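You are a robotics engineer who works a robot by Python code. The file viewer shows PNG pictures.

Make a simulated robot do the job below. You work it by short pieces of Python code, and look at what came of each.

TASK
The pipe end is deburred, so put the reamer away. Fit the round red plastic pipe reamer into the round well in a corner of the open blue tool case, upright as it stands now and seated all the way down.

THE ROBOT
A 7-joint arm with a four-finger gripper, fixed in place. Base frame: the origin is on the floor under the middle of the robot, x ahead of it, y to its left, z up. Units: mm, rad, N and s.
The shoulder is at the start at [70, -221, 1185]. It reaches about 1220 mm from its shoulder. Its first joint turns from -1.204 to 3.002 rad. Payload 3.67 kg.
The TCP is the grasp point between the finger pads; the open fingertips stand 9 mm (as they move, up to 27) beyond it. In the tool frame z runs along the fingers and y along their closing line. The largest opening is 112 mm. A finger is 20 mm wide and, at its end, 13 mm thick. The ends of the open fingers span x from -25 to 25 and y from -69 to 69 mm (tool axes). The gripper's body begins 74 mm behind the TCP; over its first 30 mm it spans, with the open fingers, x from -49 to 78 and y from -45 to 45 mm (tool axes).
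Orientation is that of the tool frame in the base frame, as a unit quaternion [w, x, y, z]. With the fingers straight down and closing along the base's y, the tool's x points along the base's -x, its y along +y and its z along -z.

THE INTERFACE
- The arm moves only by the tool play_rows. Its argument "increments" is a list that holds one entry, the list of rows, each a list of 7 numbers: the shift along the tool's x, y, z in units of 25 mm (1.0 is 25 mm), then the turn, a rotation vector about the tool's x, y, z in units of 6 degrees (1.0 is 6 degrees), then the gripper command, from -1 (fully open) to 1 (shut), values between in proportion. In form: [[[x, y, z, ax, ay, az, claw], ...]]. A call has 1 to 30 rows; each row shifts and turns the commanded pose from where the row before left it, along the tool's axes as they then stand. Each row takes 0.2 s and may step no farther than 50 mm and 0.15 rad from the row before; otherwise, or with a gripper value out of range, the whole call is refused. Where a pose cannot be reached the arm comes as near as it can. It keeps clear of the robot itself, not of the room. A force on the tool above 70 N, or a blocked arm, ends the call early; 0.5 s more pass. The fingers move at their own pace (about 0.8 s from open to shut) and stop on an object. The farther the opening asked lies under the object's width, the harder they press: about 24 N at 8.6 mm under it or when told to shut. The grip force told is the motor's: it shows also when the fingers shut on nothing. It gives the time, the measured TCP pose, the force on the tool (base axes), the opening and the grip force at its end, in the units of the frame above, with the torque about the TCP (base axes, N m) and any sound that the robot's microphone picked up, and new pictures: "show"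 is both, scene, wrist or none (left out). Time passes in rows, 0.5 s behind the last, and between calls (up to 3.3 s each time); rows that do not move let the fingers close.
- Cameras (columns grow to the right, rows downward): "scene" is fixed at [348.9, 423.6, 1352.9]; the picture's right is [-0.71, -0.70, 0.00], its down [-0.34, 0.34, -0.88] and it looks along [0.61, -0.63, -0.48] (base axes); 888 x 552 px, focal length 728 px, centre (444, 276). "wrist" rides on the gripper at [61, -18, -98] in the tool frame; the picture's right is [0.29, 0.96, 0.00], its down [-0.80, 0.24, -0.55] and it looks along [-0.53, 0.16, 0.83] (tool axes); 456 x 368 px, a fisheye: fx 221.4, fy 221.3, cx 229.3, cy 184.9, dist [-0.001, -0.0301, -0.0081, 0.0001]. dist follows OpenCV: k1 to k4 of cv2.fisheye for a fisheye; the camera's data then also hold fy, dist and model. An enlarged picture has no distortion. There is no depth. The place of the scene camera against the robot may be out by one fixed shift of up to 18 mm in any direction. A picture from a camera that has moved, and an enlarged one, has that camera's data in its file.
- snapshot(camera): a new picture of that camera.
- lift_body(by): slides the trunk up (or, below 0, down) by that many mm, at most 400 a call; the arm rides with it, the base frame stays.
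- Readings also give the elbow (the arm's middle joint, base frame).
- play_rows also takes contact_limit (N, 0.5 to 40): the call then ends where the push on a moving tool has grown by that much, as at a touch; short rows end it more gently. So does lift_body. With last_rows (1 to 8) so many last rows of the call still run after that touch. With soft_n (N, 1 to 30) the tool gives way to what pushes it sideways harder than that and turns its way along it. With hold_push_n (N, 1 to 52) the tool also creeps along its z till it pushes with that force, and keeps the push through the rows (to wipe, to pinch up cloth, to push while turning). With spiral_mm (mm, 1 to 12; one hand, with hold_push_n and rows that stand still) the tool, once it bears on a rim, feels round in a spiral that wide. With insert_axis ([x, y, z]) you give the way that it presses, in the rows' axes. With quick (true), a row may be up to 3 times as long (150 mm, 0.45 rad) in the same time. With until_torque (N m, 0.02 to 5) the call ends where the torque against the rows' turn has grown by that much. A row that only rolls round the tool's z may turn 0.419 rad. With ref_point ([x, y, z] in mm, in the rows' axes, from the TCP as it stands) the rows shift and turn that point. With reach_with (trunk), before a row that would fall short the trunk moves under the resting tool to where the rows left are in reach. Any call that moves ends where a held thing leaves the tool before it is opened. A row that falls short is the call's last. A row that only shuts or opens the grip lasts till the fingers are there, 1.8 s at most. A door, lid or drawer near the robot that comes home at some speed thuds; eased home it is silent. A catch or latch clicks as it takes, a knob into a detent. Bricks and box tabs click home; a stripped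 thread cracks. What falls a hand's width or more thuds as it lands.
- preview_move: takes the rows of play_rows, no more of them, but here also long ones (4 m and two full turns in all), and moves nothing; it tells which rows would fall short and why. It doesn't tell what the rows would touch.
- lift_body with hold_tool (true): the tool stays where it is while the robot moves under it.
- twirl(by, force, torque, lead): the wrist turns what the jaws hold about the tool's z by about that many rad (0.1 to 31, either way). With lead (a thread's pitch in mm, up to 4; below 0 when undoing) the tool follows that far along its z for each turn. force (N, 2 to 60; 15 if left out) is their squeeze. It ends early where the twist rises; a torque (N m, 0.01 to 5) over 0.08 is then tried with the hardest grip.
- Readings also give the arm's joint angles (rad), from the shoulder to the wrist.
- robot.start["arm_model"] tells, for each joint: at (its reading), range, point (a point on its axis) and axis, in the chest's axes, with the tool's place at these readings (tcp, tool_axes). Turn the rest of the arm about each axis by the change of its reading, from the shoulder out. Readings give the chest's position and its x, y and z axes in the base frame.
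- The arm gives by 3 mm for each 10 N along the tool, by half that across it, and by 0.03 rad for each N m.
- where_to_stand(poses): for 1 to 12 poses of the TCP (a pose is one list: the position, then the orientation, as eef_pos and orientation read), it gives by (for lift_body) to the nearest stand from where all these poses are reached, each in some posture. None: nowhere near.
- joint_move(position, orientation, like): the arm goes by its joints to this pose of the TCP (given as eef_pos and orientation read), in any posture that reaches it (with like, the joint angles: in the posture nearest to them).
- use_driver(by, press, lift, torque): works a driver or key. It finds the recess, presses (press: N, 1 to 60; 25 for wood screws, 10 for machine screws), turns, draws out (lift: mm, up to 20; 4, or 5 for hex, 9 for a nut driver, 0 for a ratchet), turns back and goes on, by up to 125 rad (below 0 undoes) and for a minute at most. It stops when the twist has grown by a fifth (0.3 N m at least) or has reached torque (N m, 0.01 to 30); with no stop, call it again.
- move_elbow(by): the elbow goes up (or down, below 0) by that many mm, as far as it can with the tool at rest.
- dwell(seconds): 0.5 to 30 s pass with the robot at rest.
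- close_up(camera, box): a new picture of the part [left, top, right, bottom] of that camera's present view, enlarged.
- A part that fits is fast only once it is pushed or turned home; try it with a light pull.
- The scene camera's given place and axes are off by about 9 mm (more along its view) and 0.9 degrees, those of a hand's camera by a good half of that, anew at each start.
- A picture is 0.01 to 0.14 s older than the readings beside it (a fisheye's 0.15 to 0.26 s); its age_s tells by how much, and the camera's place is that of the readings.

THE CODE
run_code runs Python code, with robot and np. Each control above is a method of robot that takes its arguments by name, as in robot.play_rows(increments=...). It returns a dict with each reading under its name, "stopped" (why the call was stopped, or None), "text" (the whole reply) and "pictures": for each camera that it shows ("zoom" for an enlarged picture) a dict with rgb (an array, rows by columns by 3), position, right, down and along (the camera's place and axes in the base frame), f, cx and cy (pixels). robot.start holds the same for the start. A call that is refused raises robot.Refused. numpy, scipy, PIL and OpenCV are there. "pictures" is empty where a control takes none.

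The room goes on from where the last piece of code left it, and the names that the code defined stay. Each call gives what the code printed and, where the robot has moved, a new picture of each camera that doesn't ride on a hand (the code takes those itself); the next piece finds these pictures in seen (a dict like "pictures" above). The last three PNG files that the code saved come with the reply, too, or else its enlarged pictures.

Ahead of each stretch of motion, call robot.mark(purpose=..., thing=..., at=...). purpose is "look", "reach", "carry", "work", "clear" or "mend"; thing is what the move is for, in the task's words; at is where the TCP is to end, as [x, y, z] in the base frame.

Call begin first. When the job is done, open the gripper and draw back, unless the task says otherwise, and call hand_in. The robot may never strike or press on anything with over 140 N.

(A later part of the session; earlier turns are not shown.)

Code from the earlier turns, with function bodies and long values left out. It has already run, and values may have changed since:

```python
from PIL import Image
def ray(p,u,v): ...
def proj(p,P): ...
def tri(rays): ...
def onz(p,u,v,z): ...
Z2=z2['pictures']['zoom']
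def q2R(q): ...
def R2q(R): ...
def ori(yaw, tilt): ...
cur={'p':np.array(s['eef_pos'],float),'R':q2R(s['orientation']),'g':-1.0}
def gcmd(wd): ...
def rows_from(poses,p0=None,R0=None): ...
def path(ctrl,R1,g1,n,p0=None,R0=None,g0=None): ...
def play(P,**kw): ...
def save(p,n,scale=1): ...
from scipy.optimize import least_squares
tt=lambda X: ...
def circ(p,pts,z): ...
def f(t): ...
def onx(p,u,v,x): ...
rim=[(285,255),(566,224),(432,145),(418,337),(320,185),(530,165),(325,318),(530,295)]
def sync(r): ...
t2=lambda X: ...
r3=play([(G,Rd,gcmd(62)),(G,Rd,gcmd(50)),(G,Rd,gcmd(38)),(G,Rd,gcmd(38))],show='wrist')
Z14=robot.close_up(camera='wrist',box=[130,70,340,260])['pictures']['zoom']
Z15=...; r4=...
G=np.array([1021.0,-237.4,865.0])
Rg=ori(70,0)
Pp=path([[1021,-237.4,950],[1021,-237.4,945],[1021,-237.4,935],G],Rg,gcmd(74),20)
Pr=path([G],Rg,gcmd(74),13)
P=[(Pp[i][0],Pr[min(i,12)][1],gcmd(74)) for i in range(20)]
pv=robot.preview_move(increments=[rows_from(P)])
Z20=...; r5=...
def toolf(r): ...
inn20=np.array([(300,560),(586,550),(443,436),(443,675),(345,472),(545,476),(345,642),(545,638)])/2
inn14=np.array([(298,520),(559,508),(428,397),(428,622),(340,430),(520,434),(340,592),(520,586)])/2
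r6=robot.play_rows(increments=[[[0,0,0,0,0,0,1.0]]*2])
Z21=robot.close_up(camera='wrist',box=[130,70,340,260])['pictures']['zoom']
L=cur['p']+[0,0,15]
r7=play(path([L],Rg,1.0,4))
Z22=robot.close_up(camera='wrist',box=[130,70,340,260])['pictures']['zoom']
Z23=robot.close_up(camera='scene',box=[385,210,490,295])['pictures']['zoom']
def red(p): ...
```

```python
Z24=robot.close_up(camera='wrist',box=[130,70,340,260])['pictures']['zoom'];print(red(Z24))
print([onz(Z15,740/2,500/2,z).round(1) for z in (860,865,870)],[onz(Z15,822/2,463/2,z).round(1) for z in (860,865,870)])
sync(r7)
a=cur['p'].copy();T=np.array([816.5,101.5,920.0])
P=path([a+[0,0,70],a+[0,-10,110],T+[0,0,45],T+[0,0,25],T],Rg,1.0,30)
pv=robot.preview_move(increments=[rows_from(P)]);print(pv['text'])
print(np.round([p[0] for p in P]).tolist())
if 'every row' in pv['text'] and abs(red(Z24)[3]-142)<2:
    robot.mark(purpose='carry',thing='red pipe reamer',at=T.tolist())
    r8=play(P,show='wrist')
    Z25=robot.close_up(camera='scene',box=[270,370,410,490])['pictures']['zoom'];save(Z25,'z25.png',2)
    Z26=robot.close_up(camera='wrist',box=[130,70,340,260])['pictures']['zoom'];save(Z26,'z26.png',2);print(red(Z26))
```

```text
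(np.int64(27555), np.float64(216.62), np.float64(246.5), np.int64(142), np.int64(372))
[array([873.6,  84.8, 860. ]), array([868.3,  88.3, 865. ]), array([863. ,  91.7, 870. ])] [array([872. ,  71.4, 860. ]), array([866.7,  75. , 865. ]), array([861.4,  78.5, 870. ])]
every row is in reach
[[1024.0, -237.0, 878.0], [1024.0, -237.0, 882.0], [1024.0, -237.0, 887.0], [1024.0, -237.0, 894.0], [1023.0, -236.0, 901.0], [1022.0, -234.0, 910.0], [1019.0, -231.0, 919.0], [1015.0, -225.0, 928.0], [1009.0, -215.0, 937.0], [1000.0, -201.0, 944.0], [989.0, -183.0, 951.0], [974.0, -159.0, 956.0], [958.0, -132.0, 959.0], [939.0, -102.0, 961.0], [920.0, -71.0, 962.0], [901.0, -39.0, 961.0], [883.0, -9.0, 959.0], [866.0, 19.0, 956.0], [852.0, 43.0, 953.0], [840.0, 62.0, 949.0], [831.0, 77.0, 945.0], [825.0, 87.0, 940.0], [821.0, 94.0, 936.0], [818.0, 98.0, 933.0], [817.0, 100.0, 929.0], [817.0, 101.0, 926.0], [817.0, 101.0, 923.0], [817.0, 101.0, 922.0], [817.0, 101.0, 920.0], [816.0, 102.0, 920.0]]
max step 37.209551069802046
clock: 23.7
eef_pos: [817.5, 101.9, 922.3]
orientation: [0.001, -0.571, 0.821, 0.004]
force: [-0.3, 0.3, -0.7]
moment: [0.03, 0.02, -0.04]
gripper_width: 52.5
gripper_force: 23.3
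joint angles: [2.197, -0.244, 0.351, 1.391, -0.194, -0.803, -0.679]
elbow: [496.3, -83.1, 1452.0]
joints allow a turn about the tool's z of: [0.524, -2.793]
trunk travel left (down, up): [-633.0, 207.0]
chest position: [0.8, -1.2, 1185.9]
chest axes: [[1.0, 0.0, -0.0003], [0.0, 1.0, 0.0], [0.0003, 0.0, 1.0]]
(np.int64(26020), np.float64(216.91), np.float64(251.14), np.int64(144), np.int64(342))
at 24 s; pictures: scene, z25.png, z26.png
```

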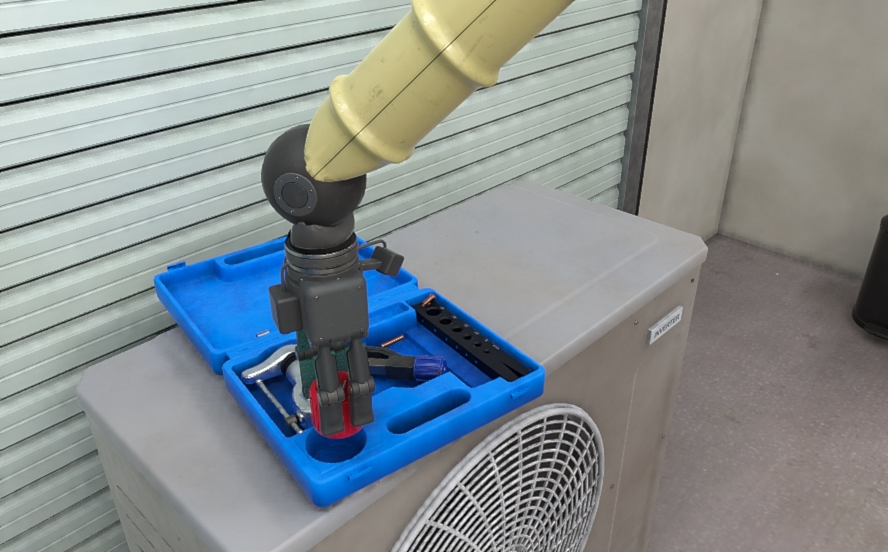

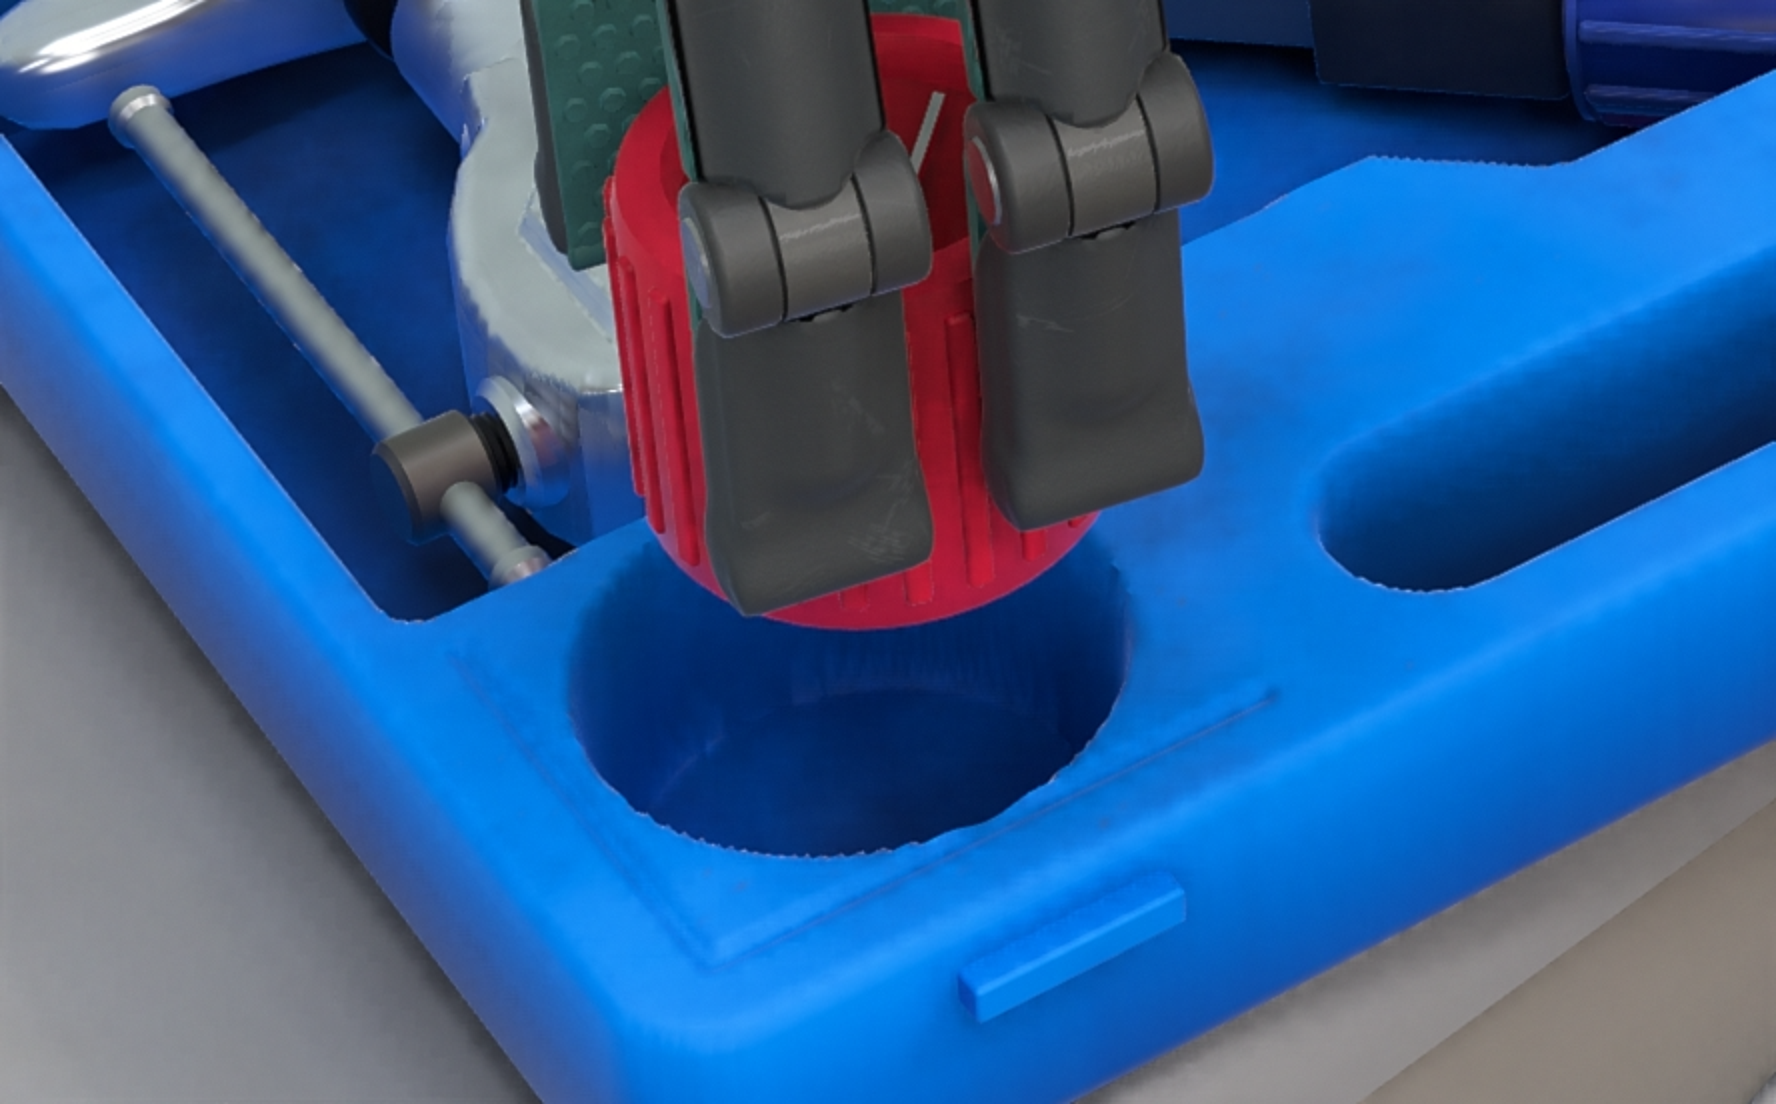

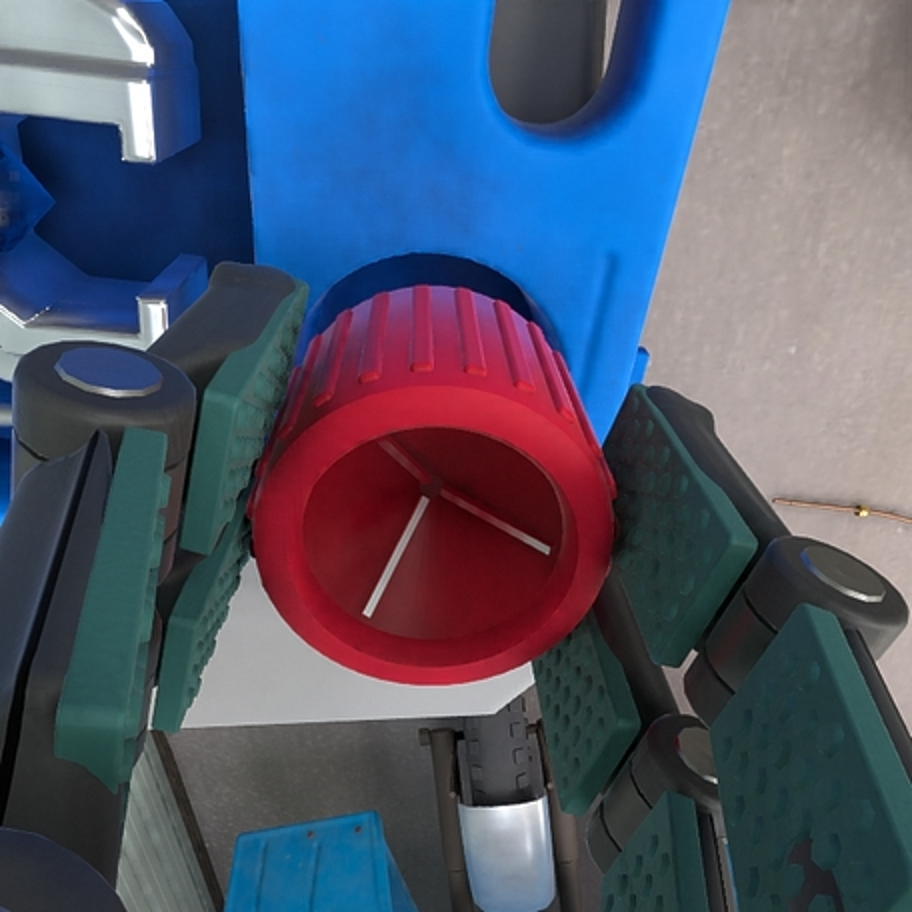

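```python
rimw=np.array([(308,312),(330,288),(360,267),(390,256),(420,253),(450,255),(480,264),(510,282),(535,306),(552,333)])/2
rims=np.array([(570,690),(590,765),(640,815),(720,848),(820,857),(920,843),(1010,808),(1080,755),(1122,680),(1128,610),(590,610)])/2
for z in (854,857,860,863,866):
    print(z,circ(Z26,rimw,z),circ(Z25,rims,z),circ(Z2,rim,z)[0])
foot=np.array([(660,545),(690,579),(725,603),(790,624),(860,630),(930,622),(1000,597),(1050,568),(1085,535)])/2
for z in (883,886,889): print('foot',z,circ(Z25,foot,z))
inn26=np.array([(289,550),(578,545),(433,427),(433,667),(334,463),(536,467),(335,634),(536,630)])/2
for z in (928,930): print('top',z,circ(Z26,inn26,z))
print('jaw',tri([ray(Z26,153/2,160/2),ray(Z15,972/2,399/2)]),tri([ray(Z26,163/2,303/2),ray(Z15,822/2,463/2)]))
print('ridge',tri([ray(Z26,607/2,255/2),ray(Z25,1268/2,688/2)]))
```

```text
854 (array([818.08770958, 108.69379489,  31.3675913 ]), 0.07993177241482269) (array([821.64560308,  98.18375858,  30.6426128 ]), 0.2115805905652843) [821.76374376  97.7460881   30.94516589]
857 (array([818.01137054, 107.4511754 ,  30.80911786]), 0.07850865480504114) (array([818.80287546, 100.140561  ,  30.45835174]), 0.2103083080002504) [818.92030574  99.70552233  30.75908551]
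860 (array([817.93503149, 106.20855591,  30.25064443]), 0.07708553719529122) (array([815.96014784, 102.09736341,  30.27409069]), 0.20903602543522806) [816.07686771 101.66495656  30.57300514]
863 (array([817.85869245, 104.96593641,  29.69217099]), 0.07566241958554704) (array([813.11742022, 104.05416583,  30.08982964]), 0.20776374287017693) [813.23342968 103.62439078  30.38692477]
866 (array([817.78235341, 103.72331692,  29.13369756]), 0.07423930197576455) (array([810.2746926 , 106.01096824,  29.90556859]), 0.20649146030516166) [810.38999166 105.58382501  30.2008444 ]
foot 883 (array([815.0267248 ,  96.38119342,  24.75656889]), 0.06749857923051539)
foot 886 (array([812.05081466,  98.47026859,  24.59851461]), 0.06706764554740713)
foot 889 (array([809.07490452, 100.55934375,  24.44046032]), 0.06663671186429253)
top 928 (array([816.45896745, 103.25672302,  20.76014767]), 0.1714026270400132)
top 930 (array([816.402693  , 101.89467597,  20.32077946]), 0.16777505821376826)
jaw (array([860.88442481,  54.14363537, 868.78424086]), [1.9073115158853176, 1.9073115158853038]) (array([864.79506625,  78.54516496, 869.21672665]), [2.232042734492694, 2.2320427344928873])
ridge (array([779.12896312,  76.62655818, 862.87263124]), [1.8886086460017073, 1.888608646001774])
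at 24 s; pictures: none, as the robot has not moved
```

```python
sync(r8)
T=np.array([819.6,105.5,881.0])
P=path([[819.6,105.5,918],[819.6,105.5,910],[819.6,105.5,898],T],Rg,1.0,12)
robot.mark(purpose='carry',thing='red pipe reamer into the round well',at=T.tolist())
r9=play(P,contact_limit=4,show='wrist')
Z27=robot.close_up(camera='scene',box=[270,370,410,490])['pictures']['zoom'];save(Z27,'z27.png',2)
Z28=robot.close_up(camera='wrist',box=[130,70,340,260])['pictures']['zoom'];save(Z28,'z28.png',2)
```

```text
max step 5.853399641264936
clock: 26.1
eef_pos: [819.2, 106.1, 899.0]
orientation: [0.0, -0.571, 0.821, -0.001]
force: [0.0, -0.3, 1.6]
moment: [-0.06, -0.02, -0.01]
gripper_width: 52.5
gripper_force: 24.0
joint angles: [2.164, -0.26, 0.337, 1.375, -0.201, -0.78, -0.67]
elbow: [504.3, -77.4, 1435.7]
joints allow a turn about the tool's z of: [0.349, -2.793]
trunk travel left (down, up): [-633.0, 207.0]
chest position: [0.5, -1.3, 1185.9]
chest axes: [[1.0, 0.0, -0.0001], [0.0, 1.0, 0.0001], [0.0001, -0.0001, 1.0]]
stopped in row 9: the force on the tool changed by as much as was asked; the commanded pose now lies on the row's line, as far along as the tool got
at 26 s; pictures: scene, z27.png, z28.png
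```

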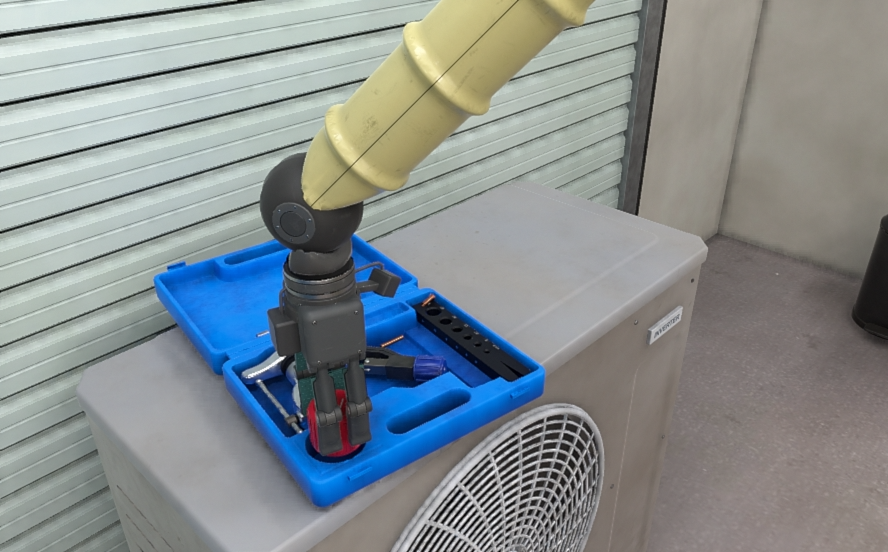

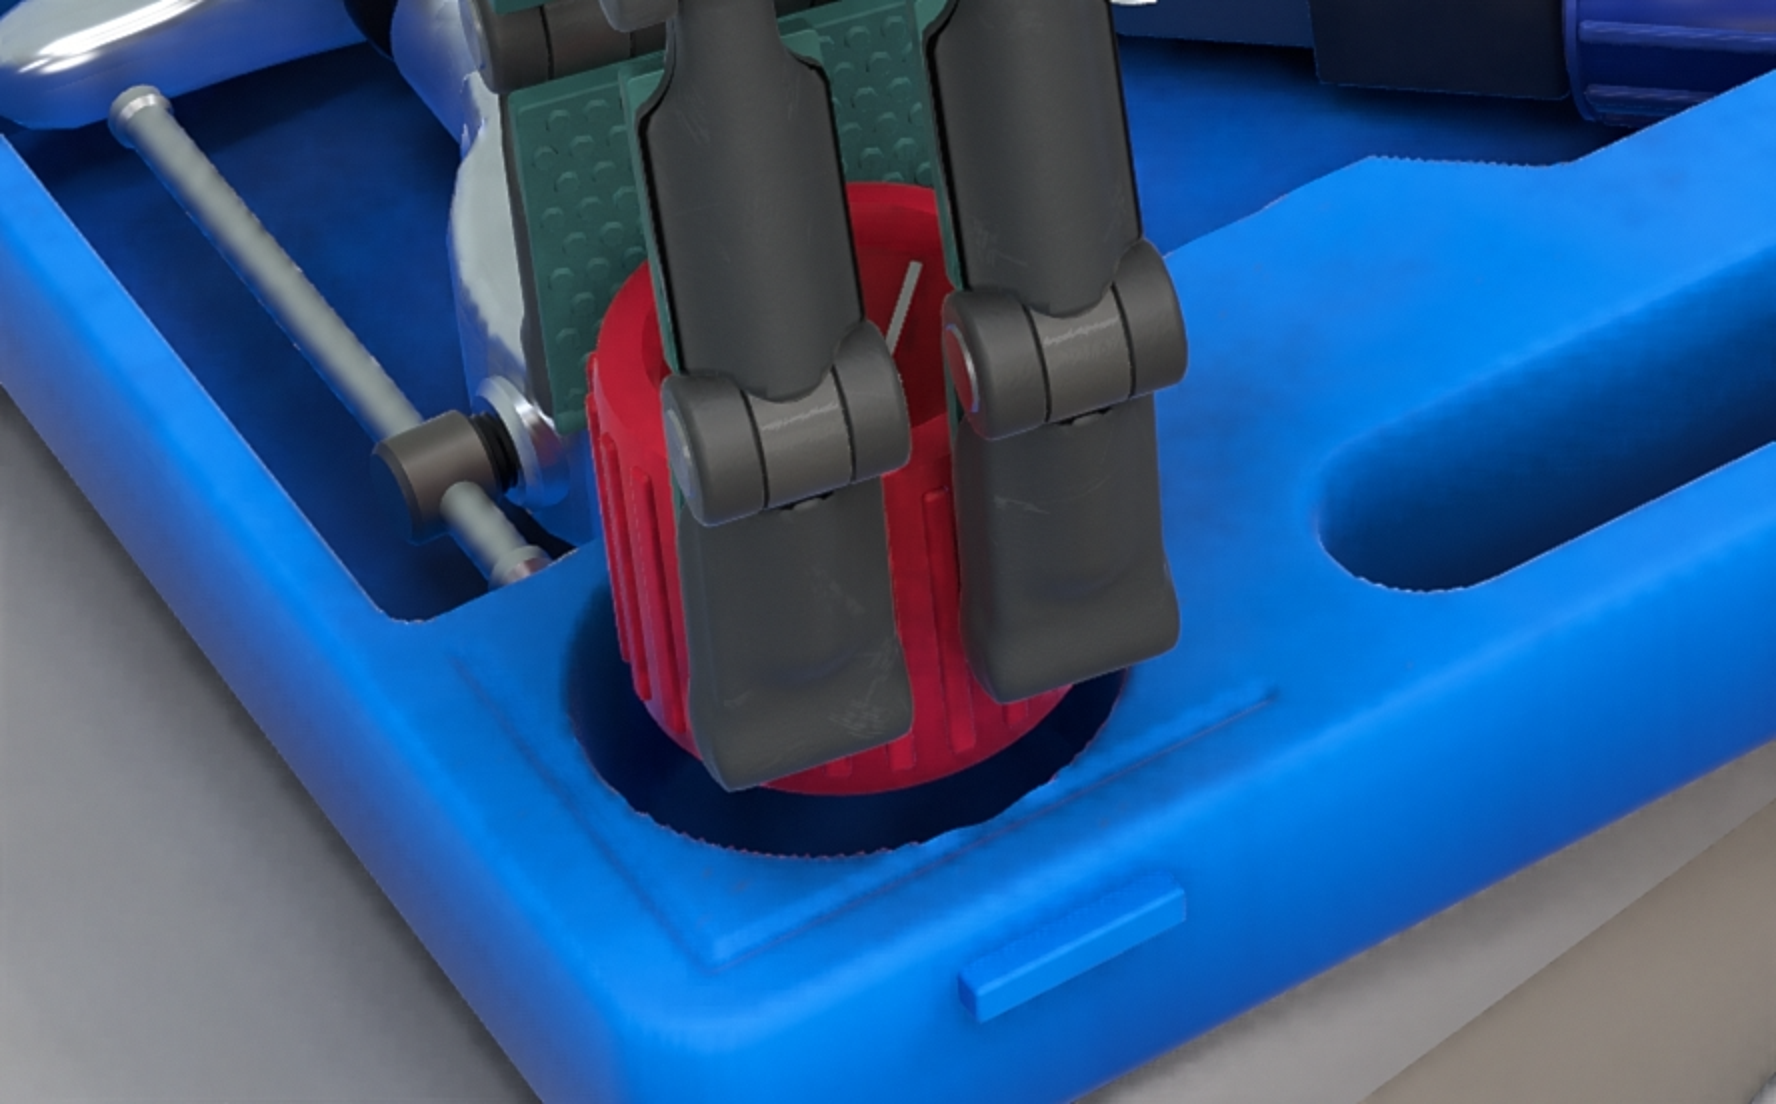

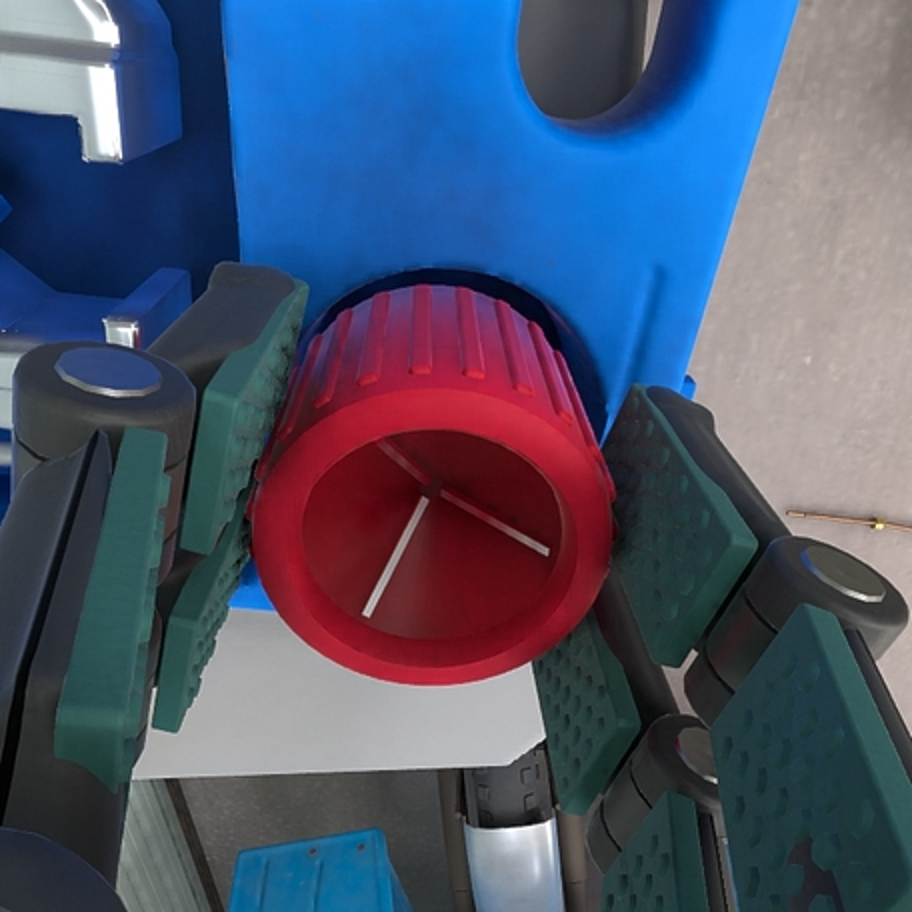

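```python
Z29=robot.close_up(camera='wrist',box=[180,105,290,190])['pictures']['zoom'];save(Z29,'z29.png',3)
Z30=robot.close_up(camera='scene',box=[295,415,380,475])['pictures']['zoom']
foot2=np.array([(645,708),(665,732),(690,753),(770,789),(840,796),(910,787),(980,763),(1030,731),(1065,697)])/2
rimw2=np.array([(305,335),(330,308),(360,286),(400,272),(435,268),(470,270),(510,282),(550,308),(585,350),(604,395)])/2
for z in (861,862.5,864):
    print(z,'scene foot',circ(Z27,foot2,z),'rim',circ(Z25,rims,z)[0],circ(Z2,rim,z)[0]);print('   wrist rim',circ(Z28,rimw2,z),circ(Z26,rimw,z)[0])
print('top',circ(Z28,inn26+[-0.5,0.5],906))
M=[];F=[]
for i in range(4):
    d=robot.dwell(seconds=0.5);M.append(d['moment']);F.append(d.get('mean force',d['force']))
print(d['text']);print(np.mean(M,0),np.mean(F,0),M)
```

```text
861 scene foot (array([816.70886735,  99.32897533,  24.54020404]), 0.1230975794610668) rim [815.01257197 102.74963088  30.21267034] [815.12905504 102.3181013   30.51097835]
   wrist rim (array([818.53187948, 108.24785117,  31.46282839]), 0.1722246031750187) [817.90958514 105.79434941  30.06448662]
862.5 scene foot (array([815.28233085, 100.31780748,  24.46537113]), 0.12272220566721691) rim [813.59120816 103.72803209  30.12053982] [813.70733602 103.29781841  30.41793816]
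   wrist rim (array([818.51092634, 107.54342763,  31.12158296]), 0.17035665737050665) [817.87141562 105.17303966  29.7852499 ]
864 scene foot (array([813.85579436, 101.30663964,  24.39053823]), 0.12234683187338069) rim [812.16984435 104.7064333   30.02840929] [812.28561701 104.27753553  30.32489798]
   wrist rim (array([818.4899732 , 106.83900408,  30.78033753]), 0.16848871156600942) [817.8332461  104.55172991  29.50601318]
top (array([819.98809921, 106.32835975,  20.42826329]), 0.161114686199816)
clock: 28.2
eef_pos: [819.2, 106.1, 899.0]
orientation: [0.0, -0.571, 0.821, -0.001]
force: [-0.6, 0.7, 0.4]
mean force: [-0.32, 0.43, 0.27]
moment: [-0.03, -0.01, -0.02]
gripper_width: 52.5
gripper_force: 23.5
joint angles: [2.164, -0.26, 0.337, 1.375, -0.201, -0.78, -0.67]
elbow: [504.3, -77.4, 1435.7]
trunk travel left (down, up): [-633.0, 207.0]
chest position: [0.6, -1.3, 1185.9]
chest axes: [[1.0, 0.0, -0.0002], [0.0, 1.0, 0.0001], [0.0002, -0.0001, 1.0]]
[ 8.67361738e-19 -1.75000000e-02  5.00000000e-03] [-0.2175  0.2875  0.7825] [[0.02, -0.03, 0.02], [0.03, -0.02, 0.01], [-0.02, -0.01, 0.01], [-0.03, -0.01, -0.02]]
at 28 s; pictures: scene, z29.png
```

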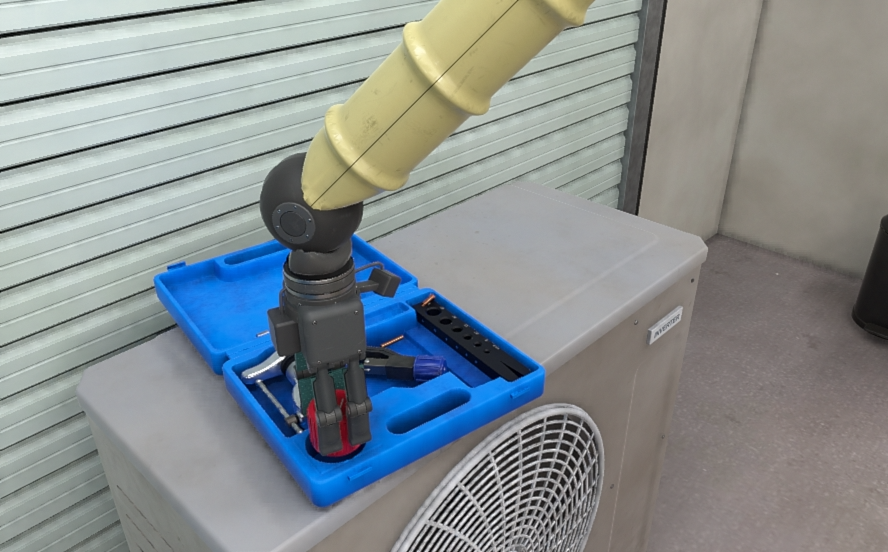

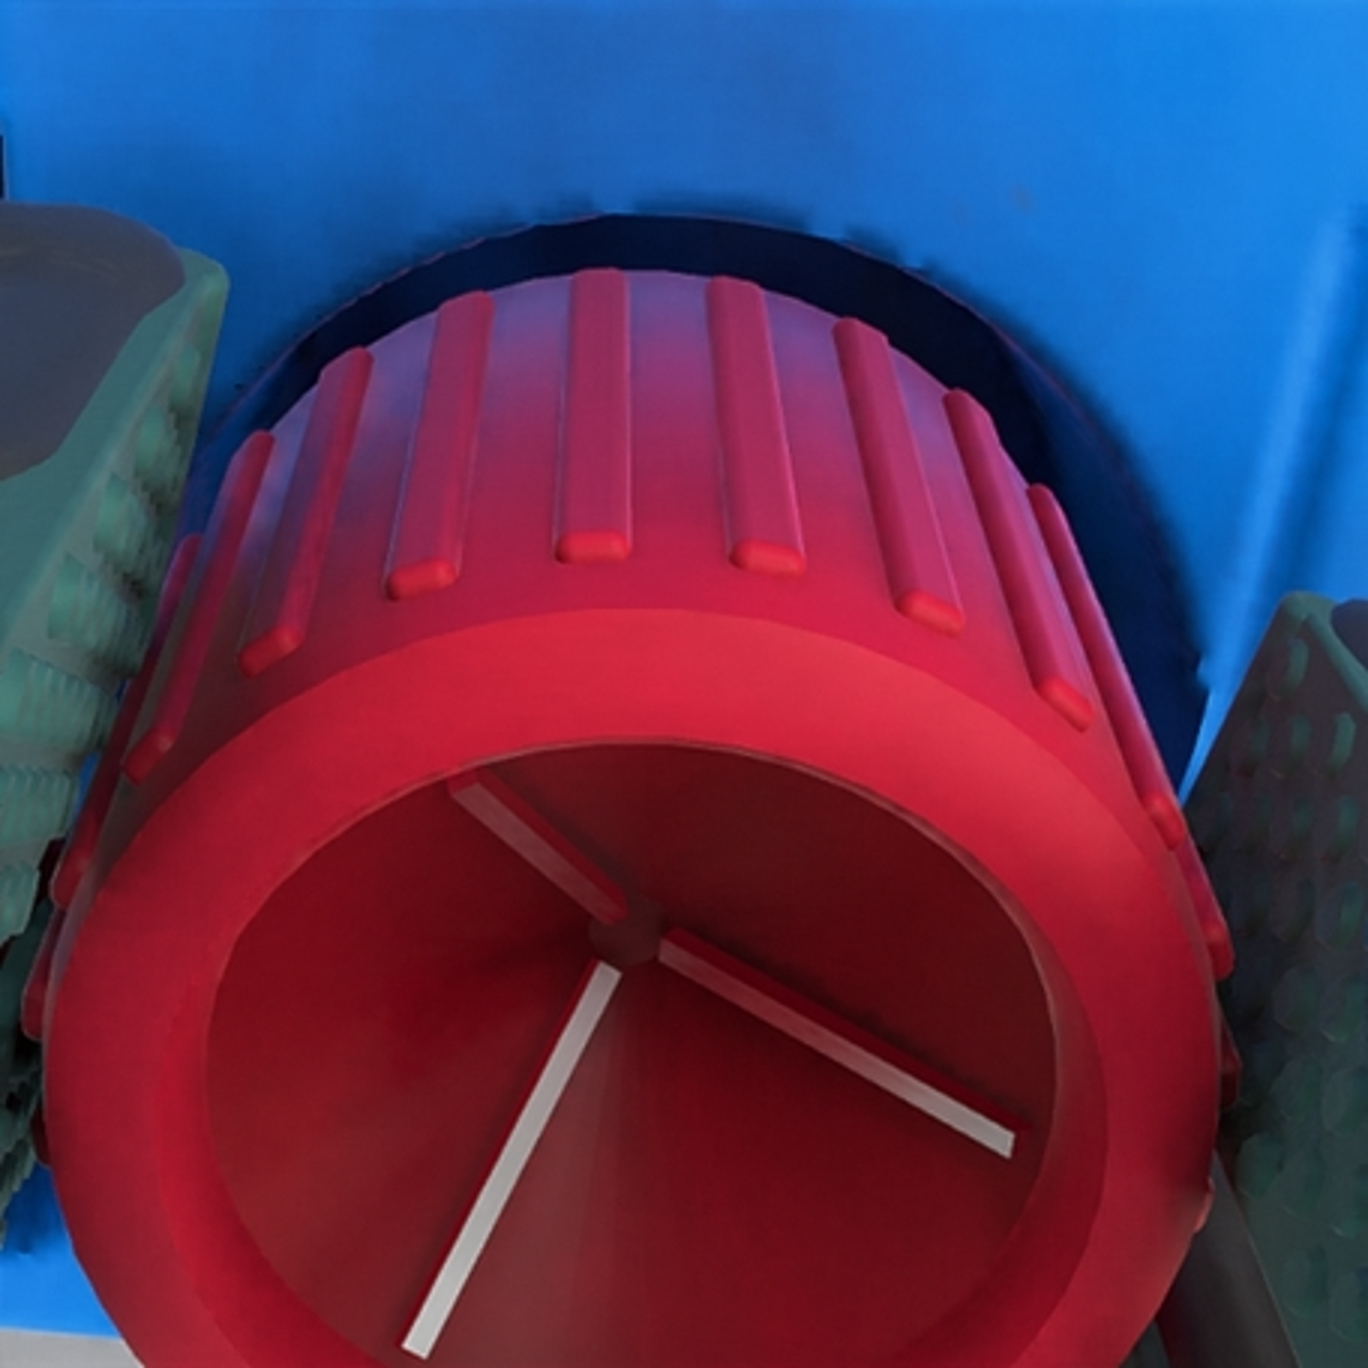

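```python
sync(r9)
A=np.array([817.5,108.1,899.5]);T=np.array([817.5,108.1,883.0])
P=[(A,Rg,1.0),(A-[0,0,0.5],Rg,1.0)]+path([T],Rg,1.0,7,A-[0,0,0.5],Rg,1.0)
robot.mark(purpose='carry',thing='red pipe reamer into the round well',at=T.tolist())
r10=play(P,contact_limit=6,show='wrist')
Z31=robot.close_up(camera='scene',box=[270,370,410,490])['pictures']['zoom'];save(Z31,'z31.png',2)
Z32=robot.close_up(camera='wrist',box=[130,70,340,260])['pictures']['zoom'];save(Z32,'z32.png',2)
```

```text
max step 3.405247813411166
clock: 29.8
eef_pos: [817.1, 105.9, 899.1]
orientation: [0.002, -0.574, 0.819, -0.002]
force: [-0.4, 0.9, 0.9]
moment: [0.0, -0.04, 0.0]
gripper_width: 52.5
gripper_force: 24.2
joint angles: [2.164, -0.253, 0.351, 1.381, -0.223, -0.778, -0.661]
elbow: [503.9, -81.2, 1439.3]
joints allow a turn about the tool's z of: [0.524, -2.793]
trunk travel left (down, up): [-633.0, 207.0]
chest position: [0.3, -0.2, 1184.3]
chest axes: [[1.0, -0.0001, -0.0001], [0.0001, 1.0, 0.0003], [0.0001, -0.0003, 1.0]]
stopped in row 6: the force on the tool changed by as much as was asked; the commanded pose now lies on the row's line, as far along as the tool got
at 30 s; pictures: scene, z31.png, z32.png
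```

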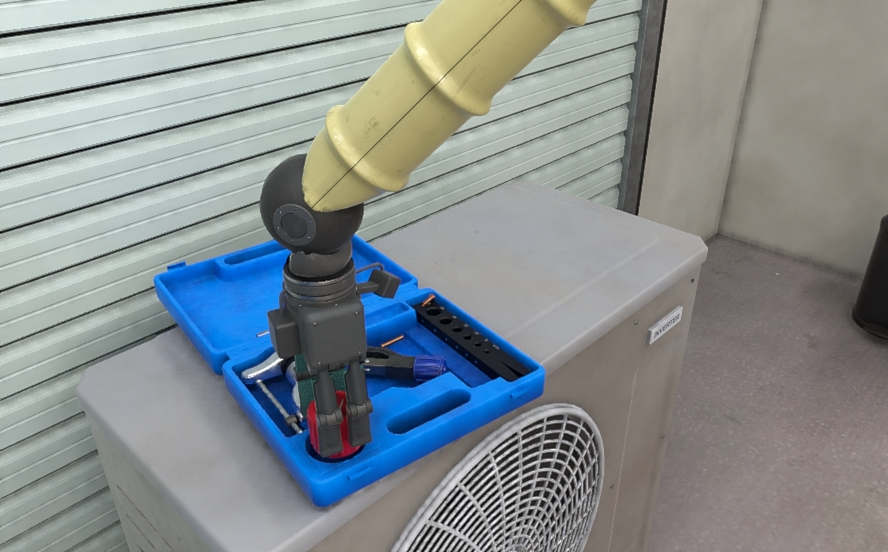

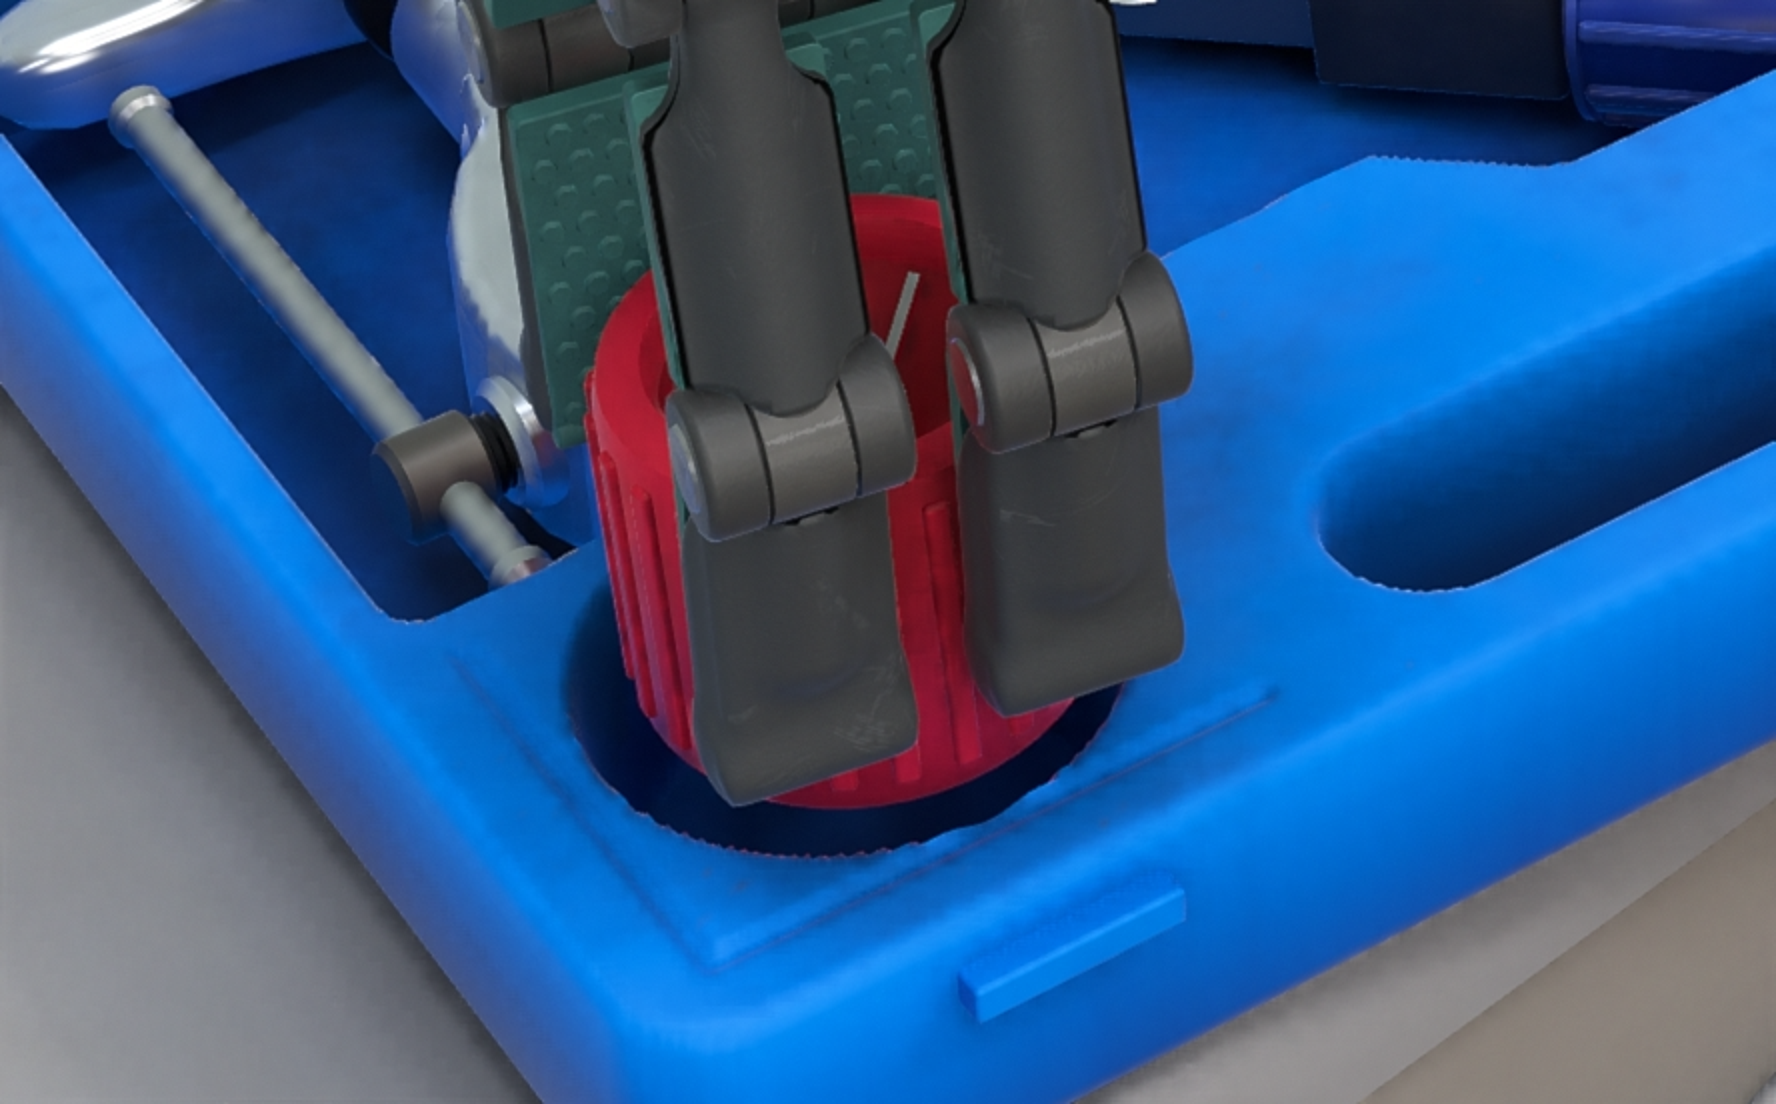

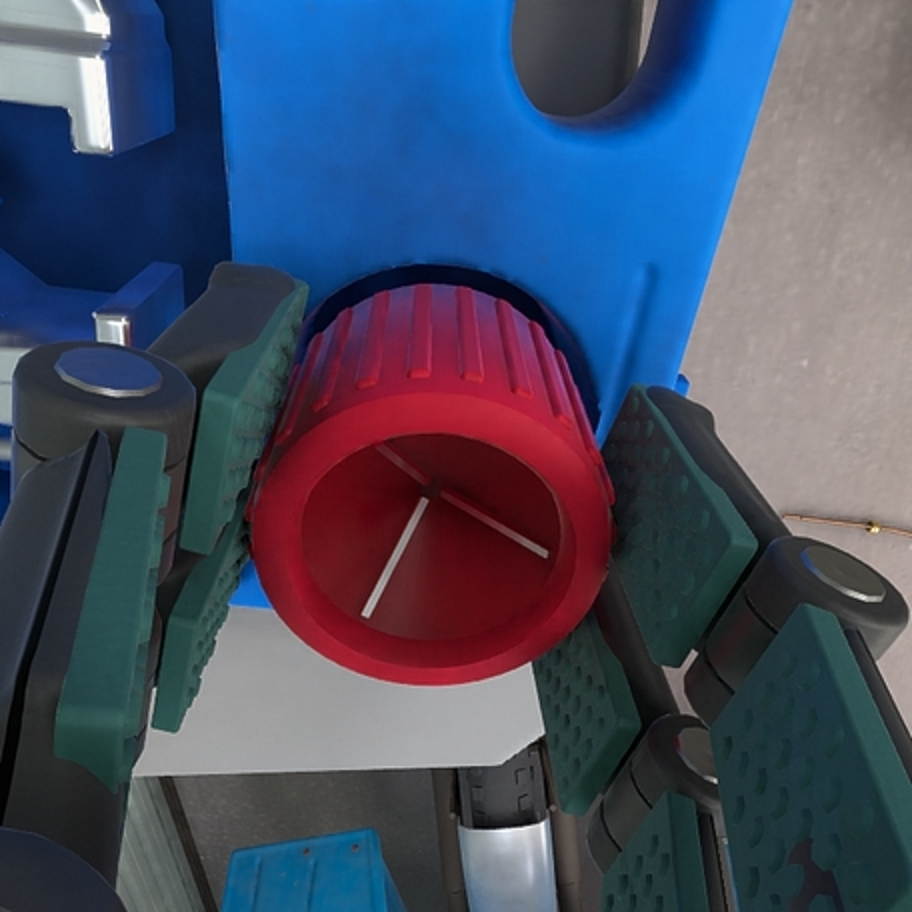

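```python
Z33=robot.close_up(camera='wrist',box=[180,105,290,190])['pictures']['zoom'];save(Z33,'z33.png',3)
def circr(p,pts,z,r):
    P=np.array([onz(p,u,v,z)[:2] for u,v in pts])
    o=least_squares(lambda c:np.linalg.norm(P-c[:2],axis=1)-r,[818,106]);return o.x.round(2),round(float(np.std(o.fun)),2)
rim29=np.array([(215,425),(290,348),(380,285),(490,238),(620,213),(730,219),(840,241),(930,283),(1030,360),(1130,470),(1180,580),(1203,680)])/3
foot29=np.array([(295,402),(405,322),(535,279),(668,272),(800,303),(915,362),(1010,460)])/3
foot3=np.array([(655,725),(675,752),(700,772),(775,802),(845,809),(915,800),(985,775),(1035,743),(1070,705)])/2
for z in (861,862.5,864):
    print(z,'prev wrist rim',circ(Z29,rim29,z),circr(Z29,rim29,z,30.2),'foot',circ(Z29,foot29,z+1),circr(Z29,foot29,z+1,25))
    print('  scene now foot',circ(Z31,foot3,z),circr(Z31,foot3,z,24.6),'rim',circr(Z25,rims,z,30.2))
floor=np.array([(735,850),(800,800),(880,775),(950,770),(1020,780),(1075,812)])/2
for z in (829,832,835): print('floor',z,circ(Z15,floor,z))
```

```text
861 prev wrist rim (array([818.6435971 , 108.76277165,  31.96901047]), 0.14923737108311855) (array([817.97, 106.72]), 0.48) foot (array([820.07157893, 105.83782549,  26.60786959]), 0.046939596836169536) (array([819.81, 104.01]), 0.24)
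  scene now foot (array([814.51910877, 100.60077855,  24.13102153]), 0.021706279950360473) (array([814.95, 100.2 ]), 0.13) rim (array([815.  , 102.76]), 0.21)
862.5 prev wrist rim (array([818.62143227, 108.05276328,  31.622275  ]), 0.14761874449871387) (array([818.08, 106.41]), 0.39) foot (array([820.03365199, 105.15460089,  26.31717911]), 0.046426782595426284) (array([819.82, 103.66]), 0.2)
  scene now foot (array([813.09924972, 101.58573247,  24.05743639]), 0.021640088814065997) (array([813.6 , 101.12]), 0.15) rim (array([813.65, 103.67]), 0.21)
864 prev wrist rim (array([818.59926745, 107.34275491,  31.27553953]), 0.14600011791427828) (array([818.19, 106.1 ]), 0.31) foot (array([819.99572506, 104.47137628,  26.02648861]), 0.045913968354674886) (array([819.83, 103.31]), 0.16)
  scene now foot (array([811.67939068, 102.57068639,  23.98385125]), 0.021573897677859125) (array([812.25, 102.04]), 0.17) rim (array([812.31, 104.57]), 0.22)
floor 829 (array([817.36020059, 100.90885672,  29.00977426]), 0.19953812461667725)
floor 832 (array([814.6776646 , 102.75667773,  28.84365606]), 0.1983955127177008)
floor 835 (array([811.99512862, 104.60449875,  28.67753787]), 0.19725290081877356)
at 30 s; pictures: z33.png
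```

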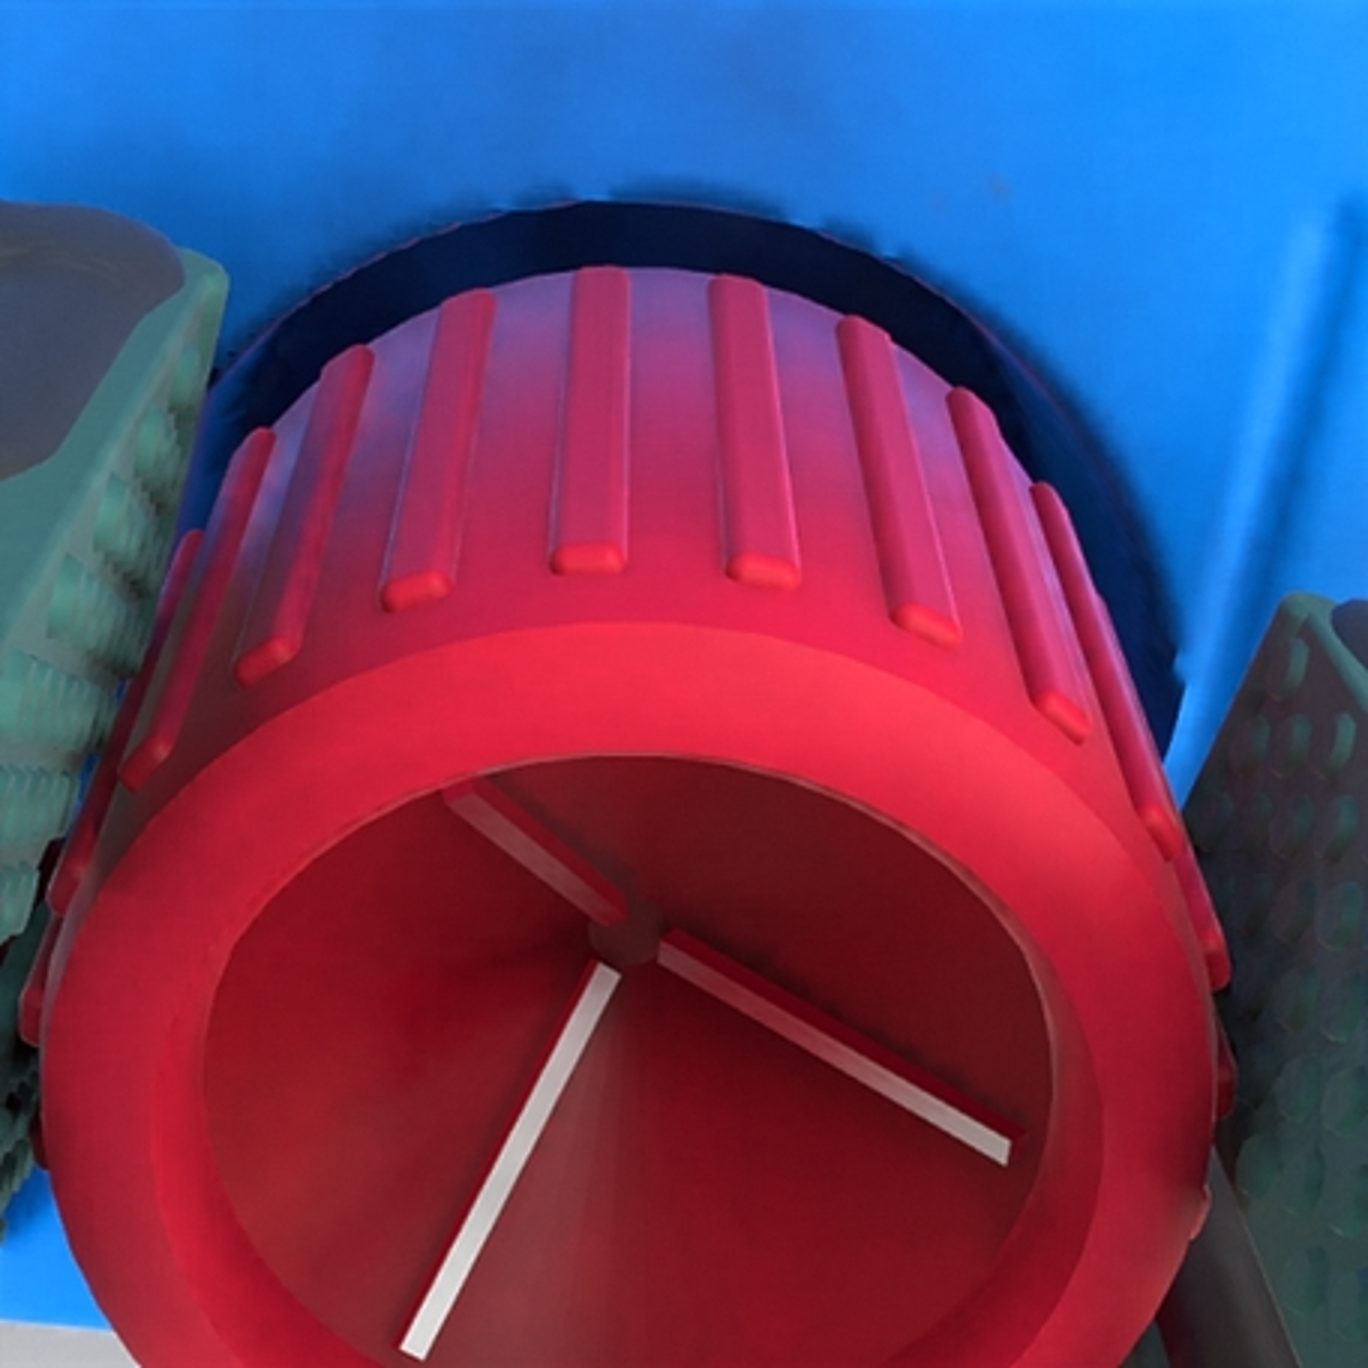

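```python
sync(r10)
A=np.array([817.3,108.7,901.0]);T=np.array([817.3,108.6,883.0])
P=[(np.array([817.2,106.9,901.0]),Rg,1.0),(A,Rg,1.0)]+path([T],Rg,1.0,8,A,Rg,1.0)
robot.mark(purpose='mend',thing='red pipe reamer into the round well',at=T.tolist())
r11=play(P,contact_limit=6,show='wrist')
Z34=robot.close_up(camera='scene',box=[270,370,410,490])['pictures']['zoom'];save(Z34,'z34.png',2)
Z35=robot.close_up(camera='wrist',box=[180,105,290,190])['pictures']['zoom'];save(Z35,'z35.png',3)
```

```text
max step 3.3047384978703906
clock: 31.6
eef_pos: [817.4, 110.0, 898.3]
orientation: [-0.003, -0.574, 0.819, 0.001]
force: [-1.2, 0.3, 0.8]
moment: [0.04, 0.08, -0.05]
gripper_width: 52.5
gripper_force: 23.9
joint angles: [2.159, -0.257, 0.354, 1.368, -0.222, -0.794, -0.661]
elbow: [506.2, -76.5, 1432.8]
joints allow a turn about the tool's z of: [0.524, -2.793]
trunk travel left (down, up): [-633.0, 207.0]
chest position: [0.3, 0.0, 1184.3]
chest axes: [[1.0, 0.0001, -0.0002], [-0.0001, 1.0, 0.0001], [0.0002, -0.0001, 1.0]]
stopped in row 6: the force on the tool changed by as much as was asked; the commanded pose now lies on the row's line, as far along as the tool got
at 32 s; pictures: scene, z34.png, z35.png
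```

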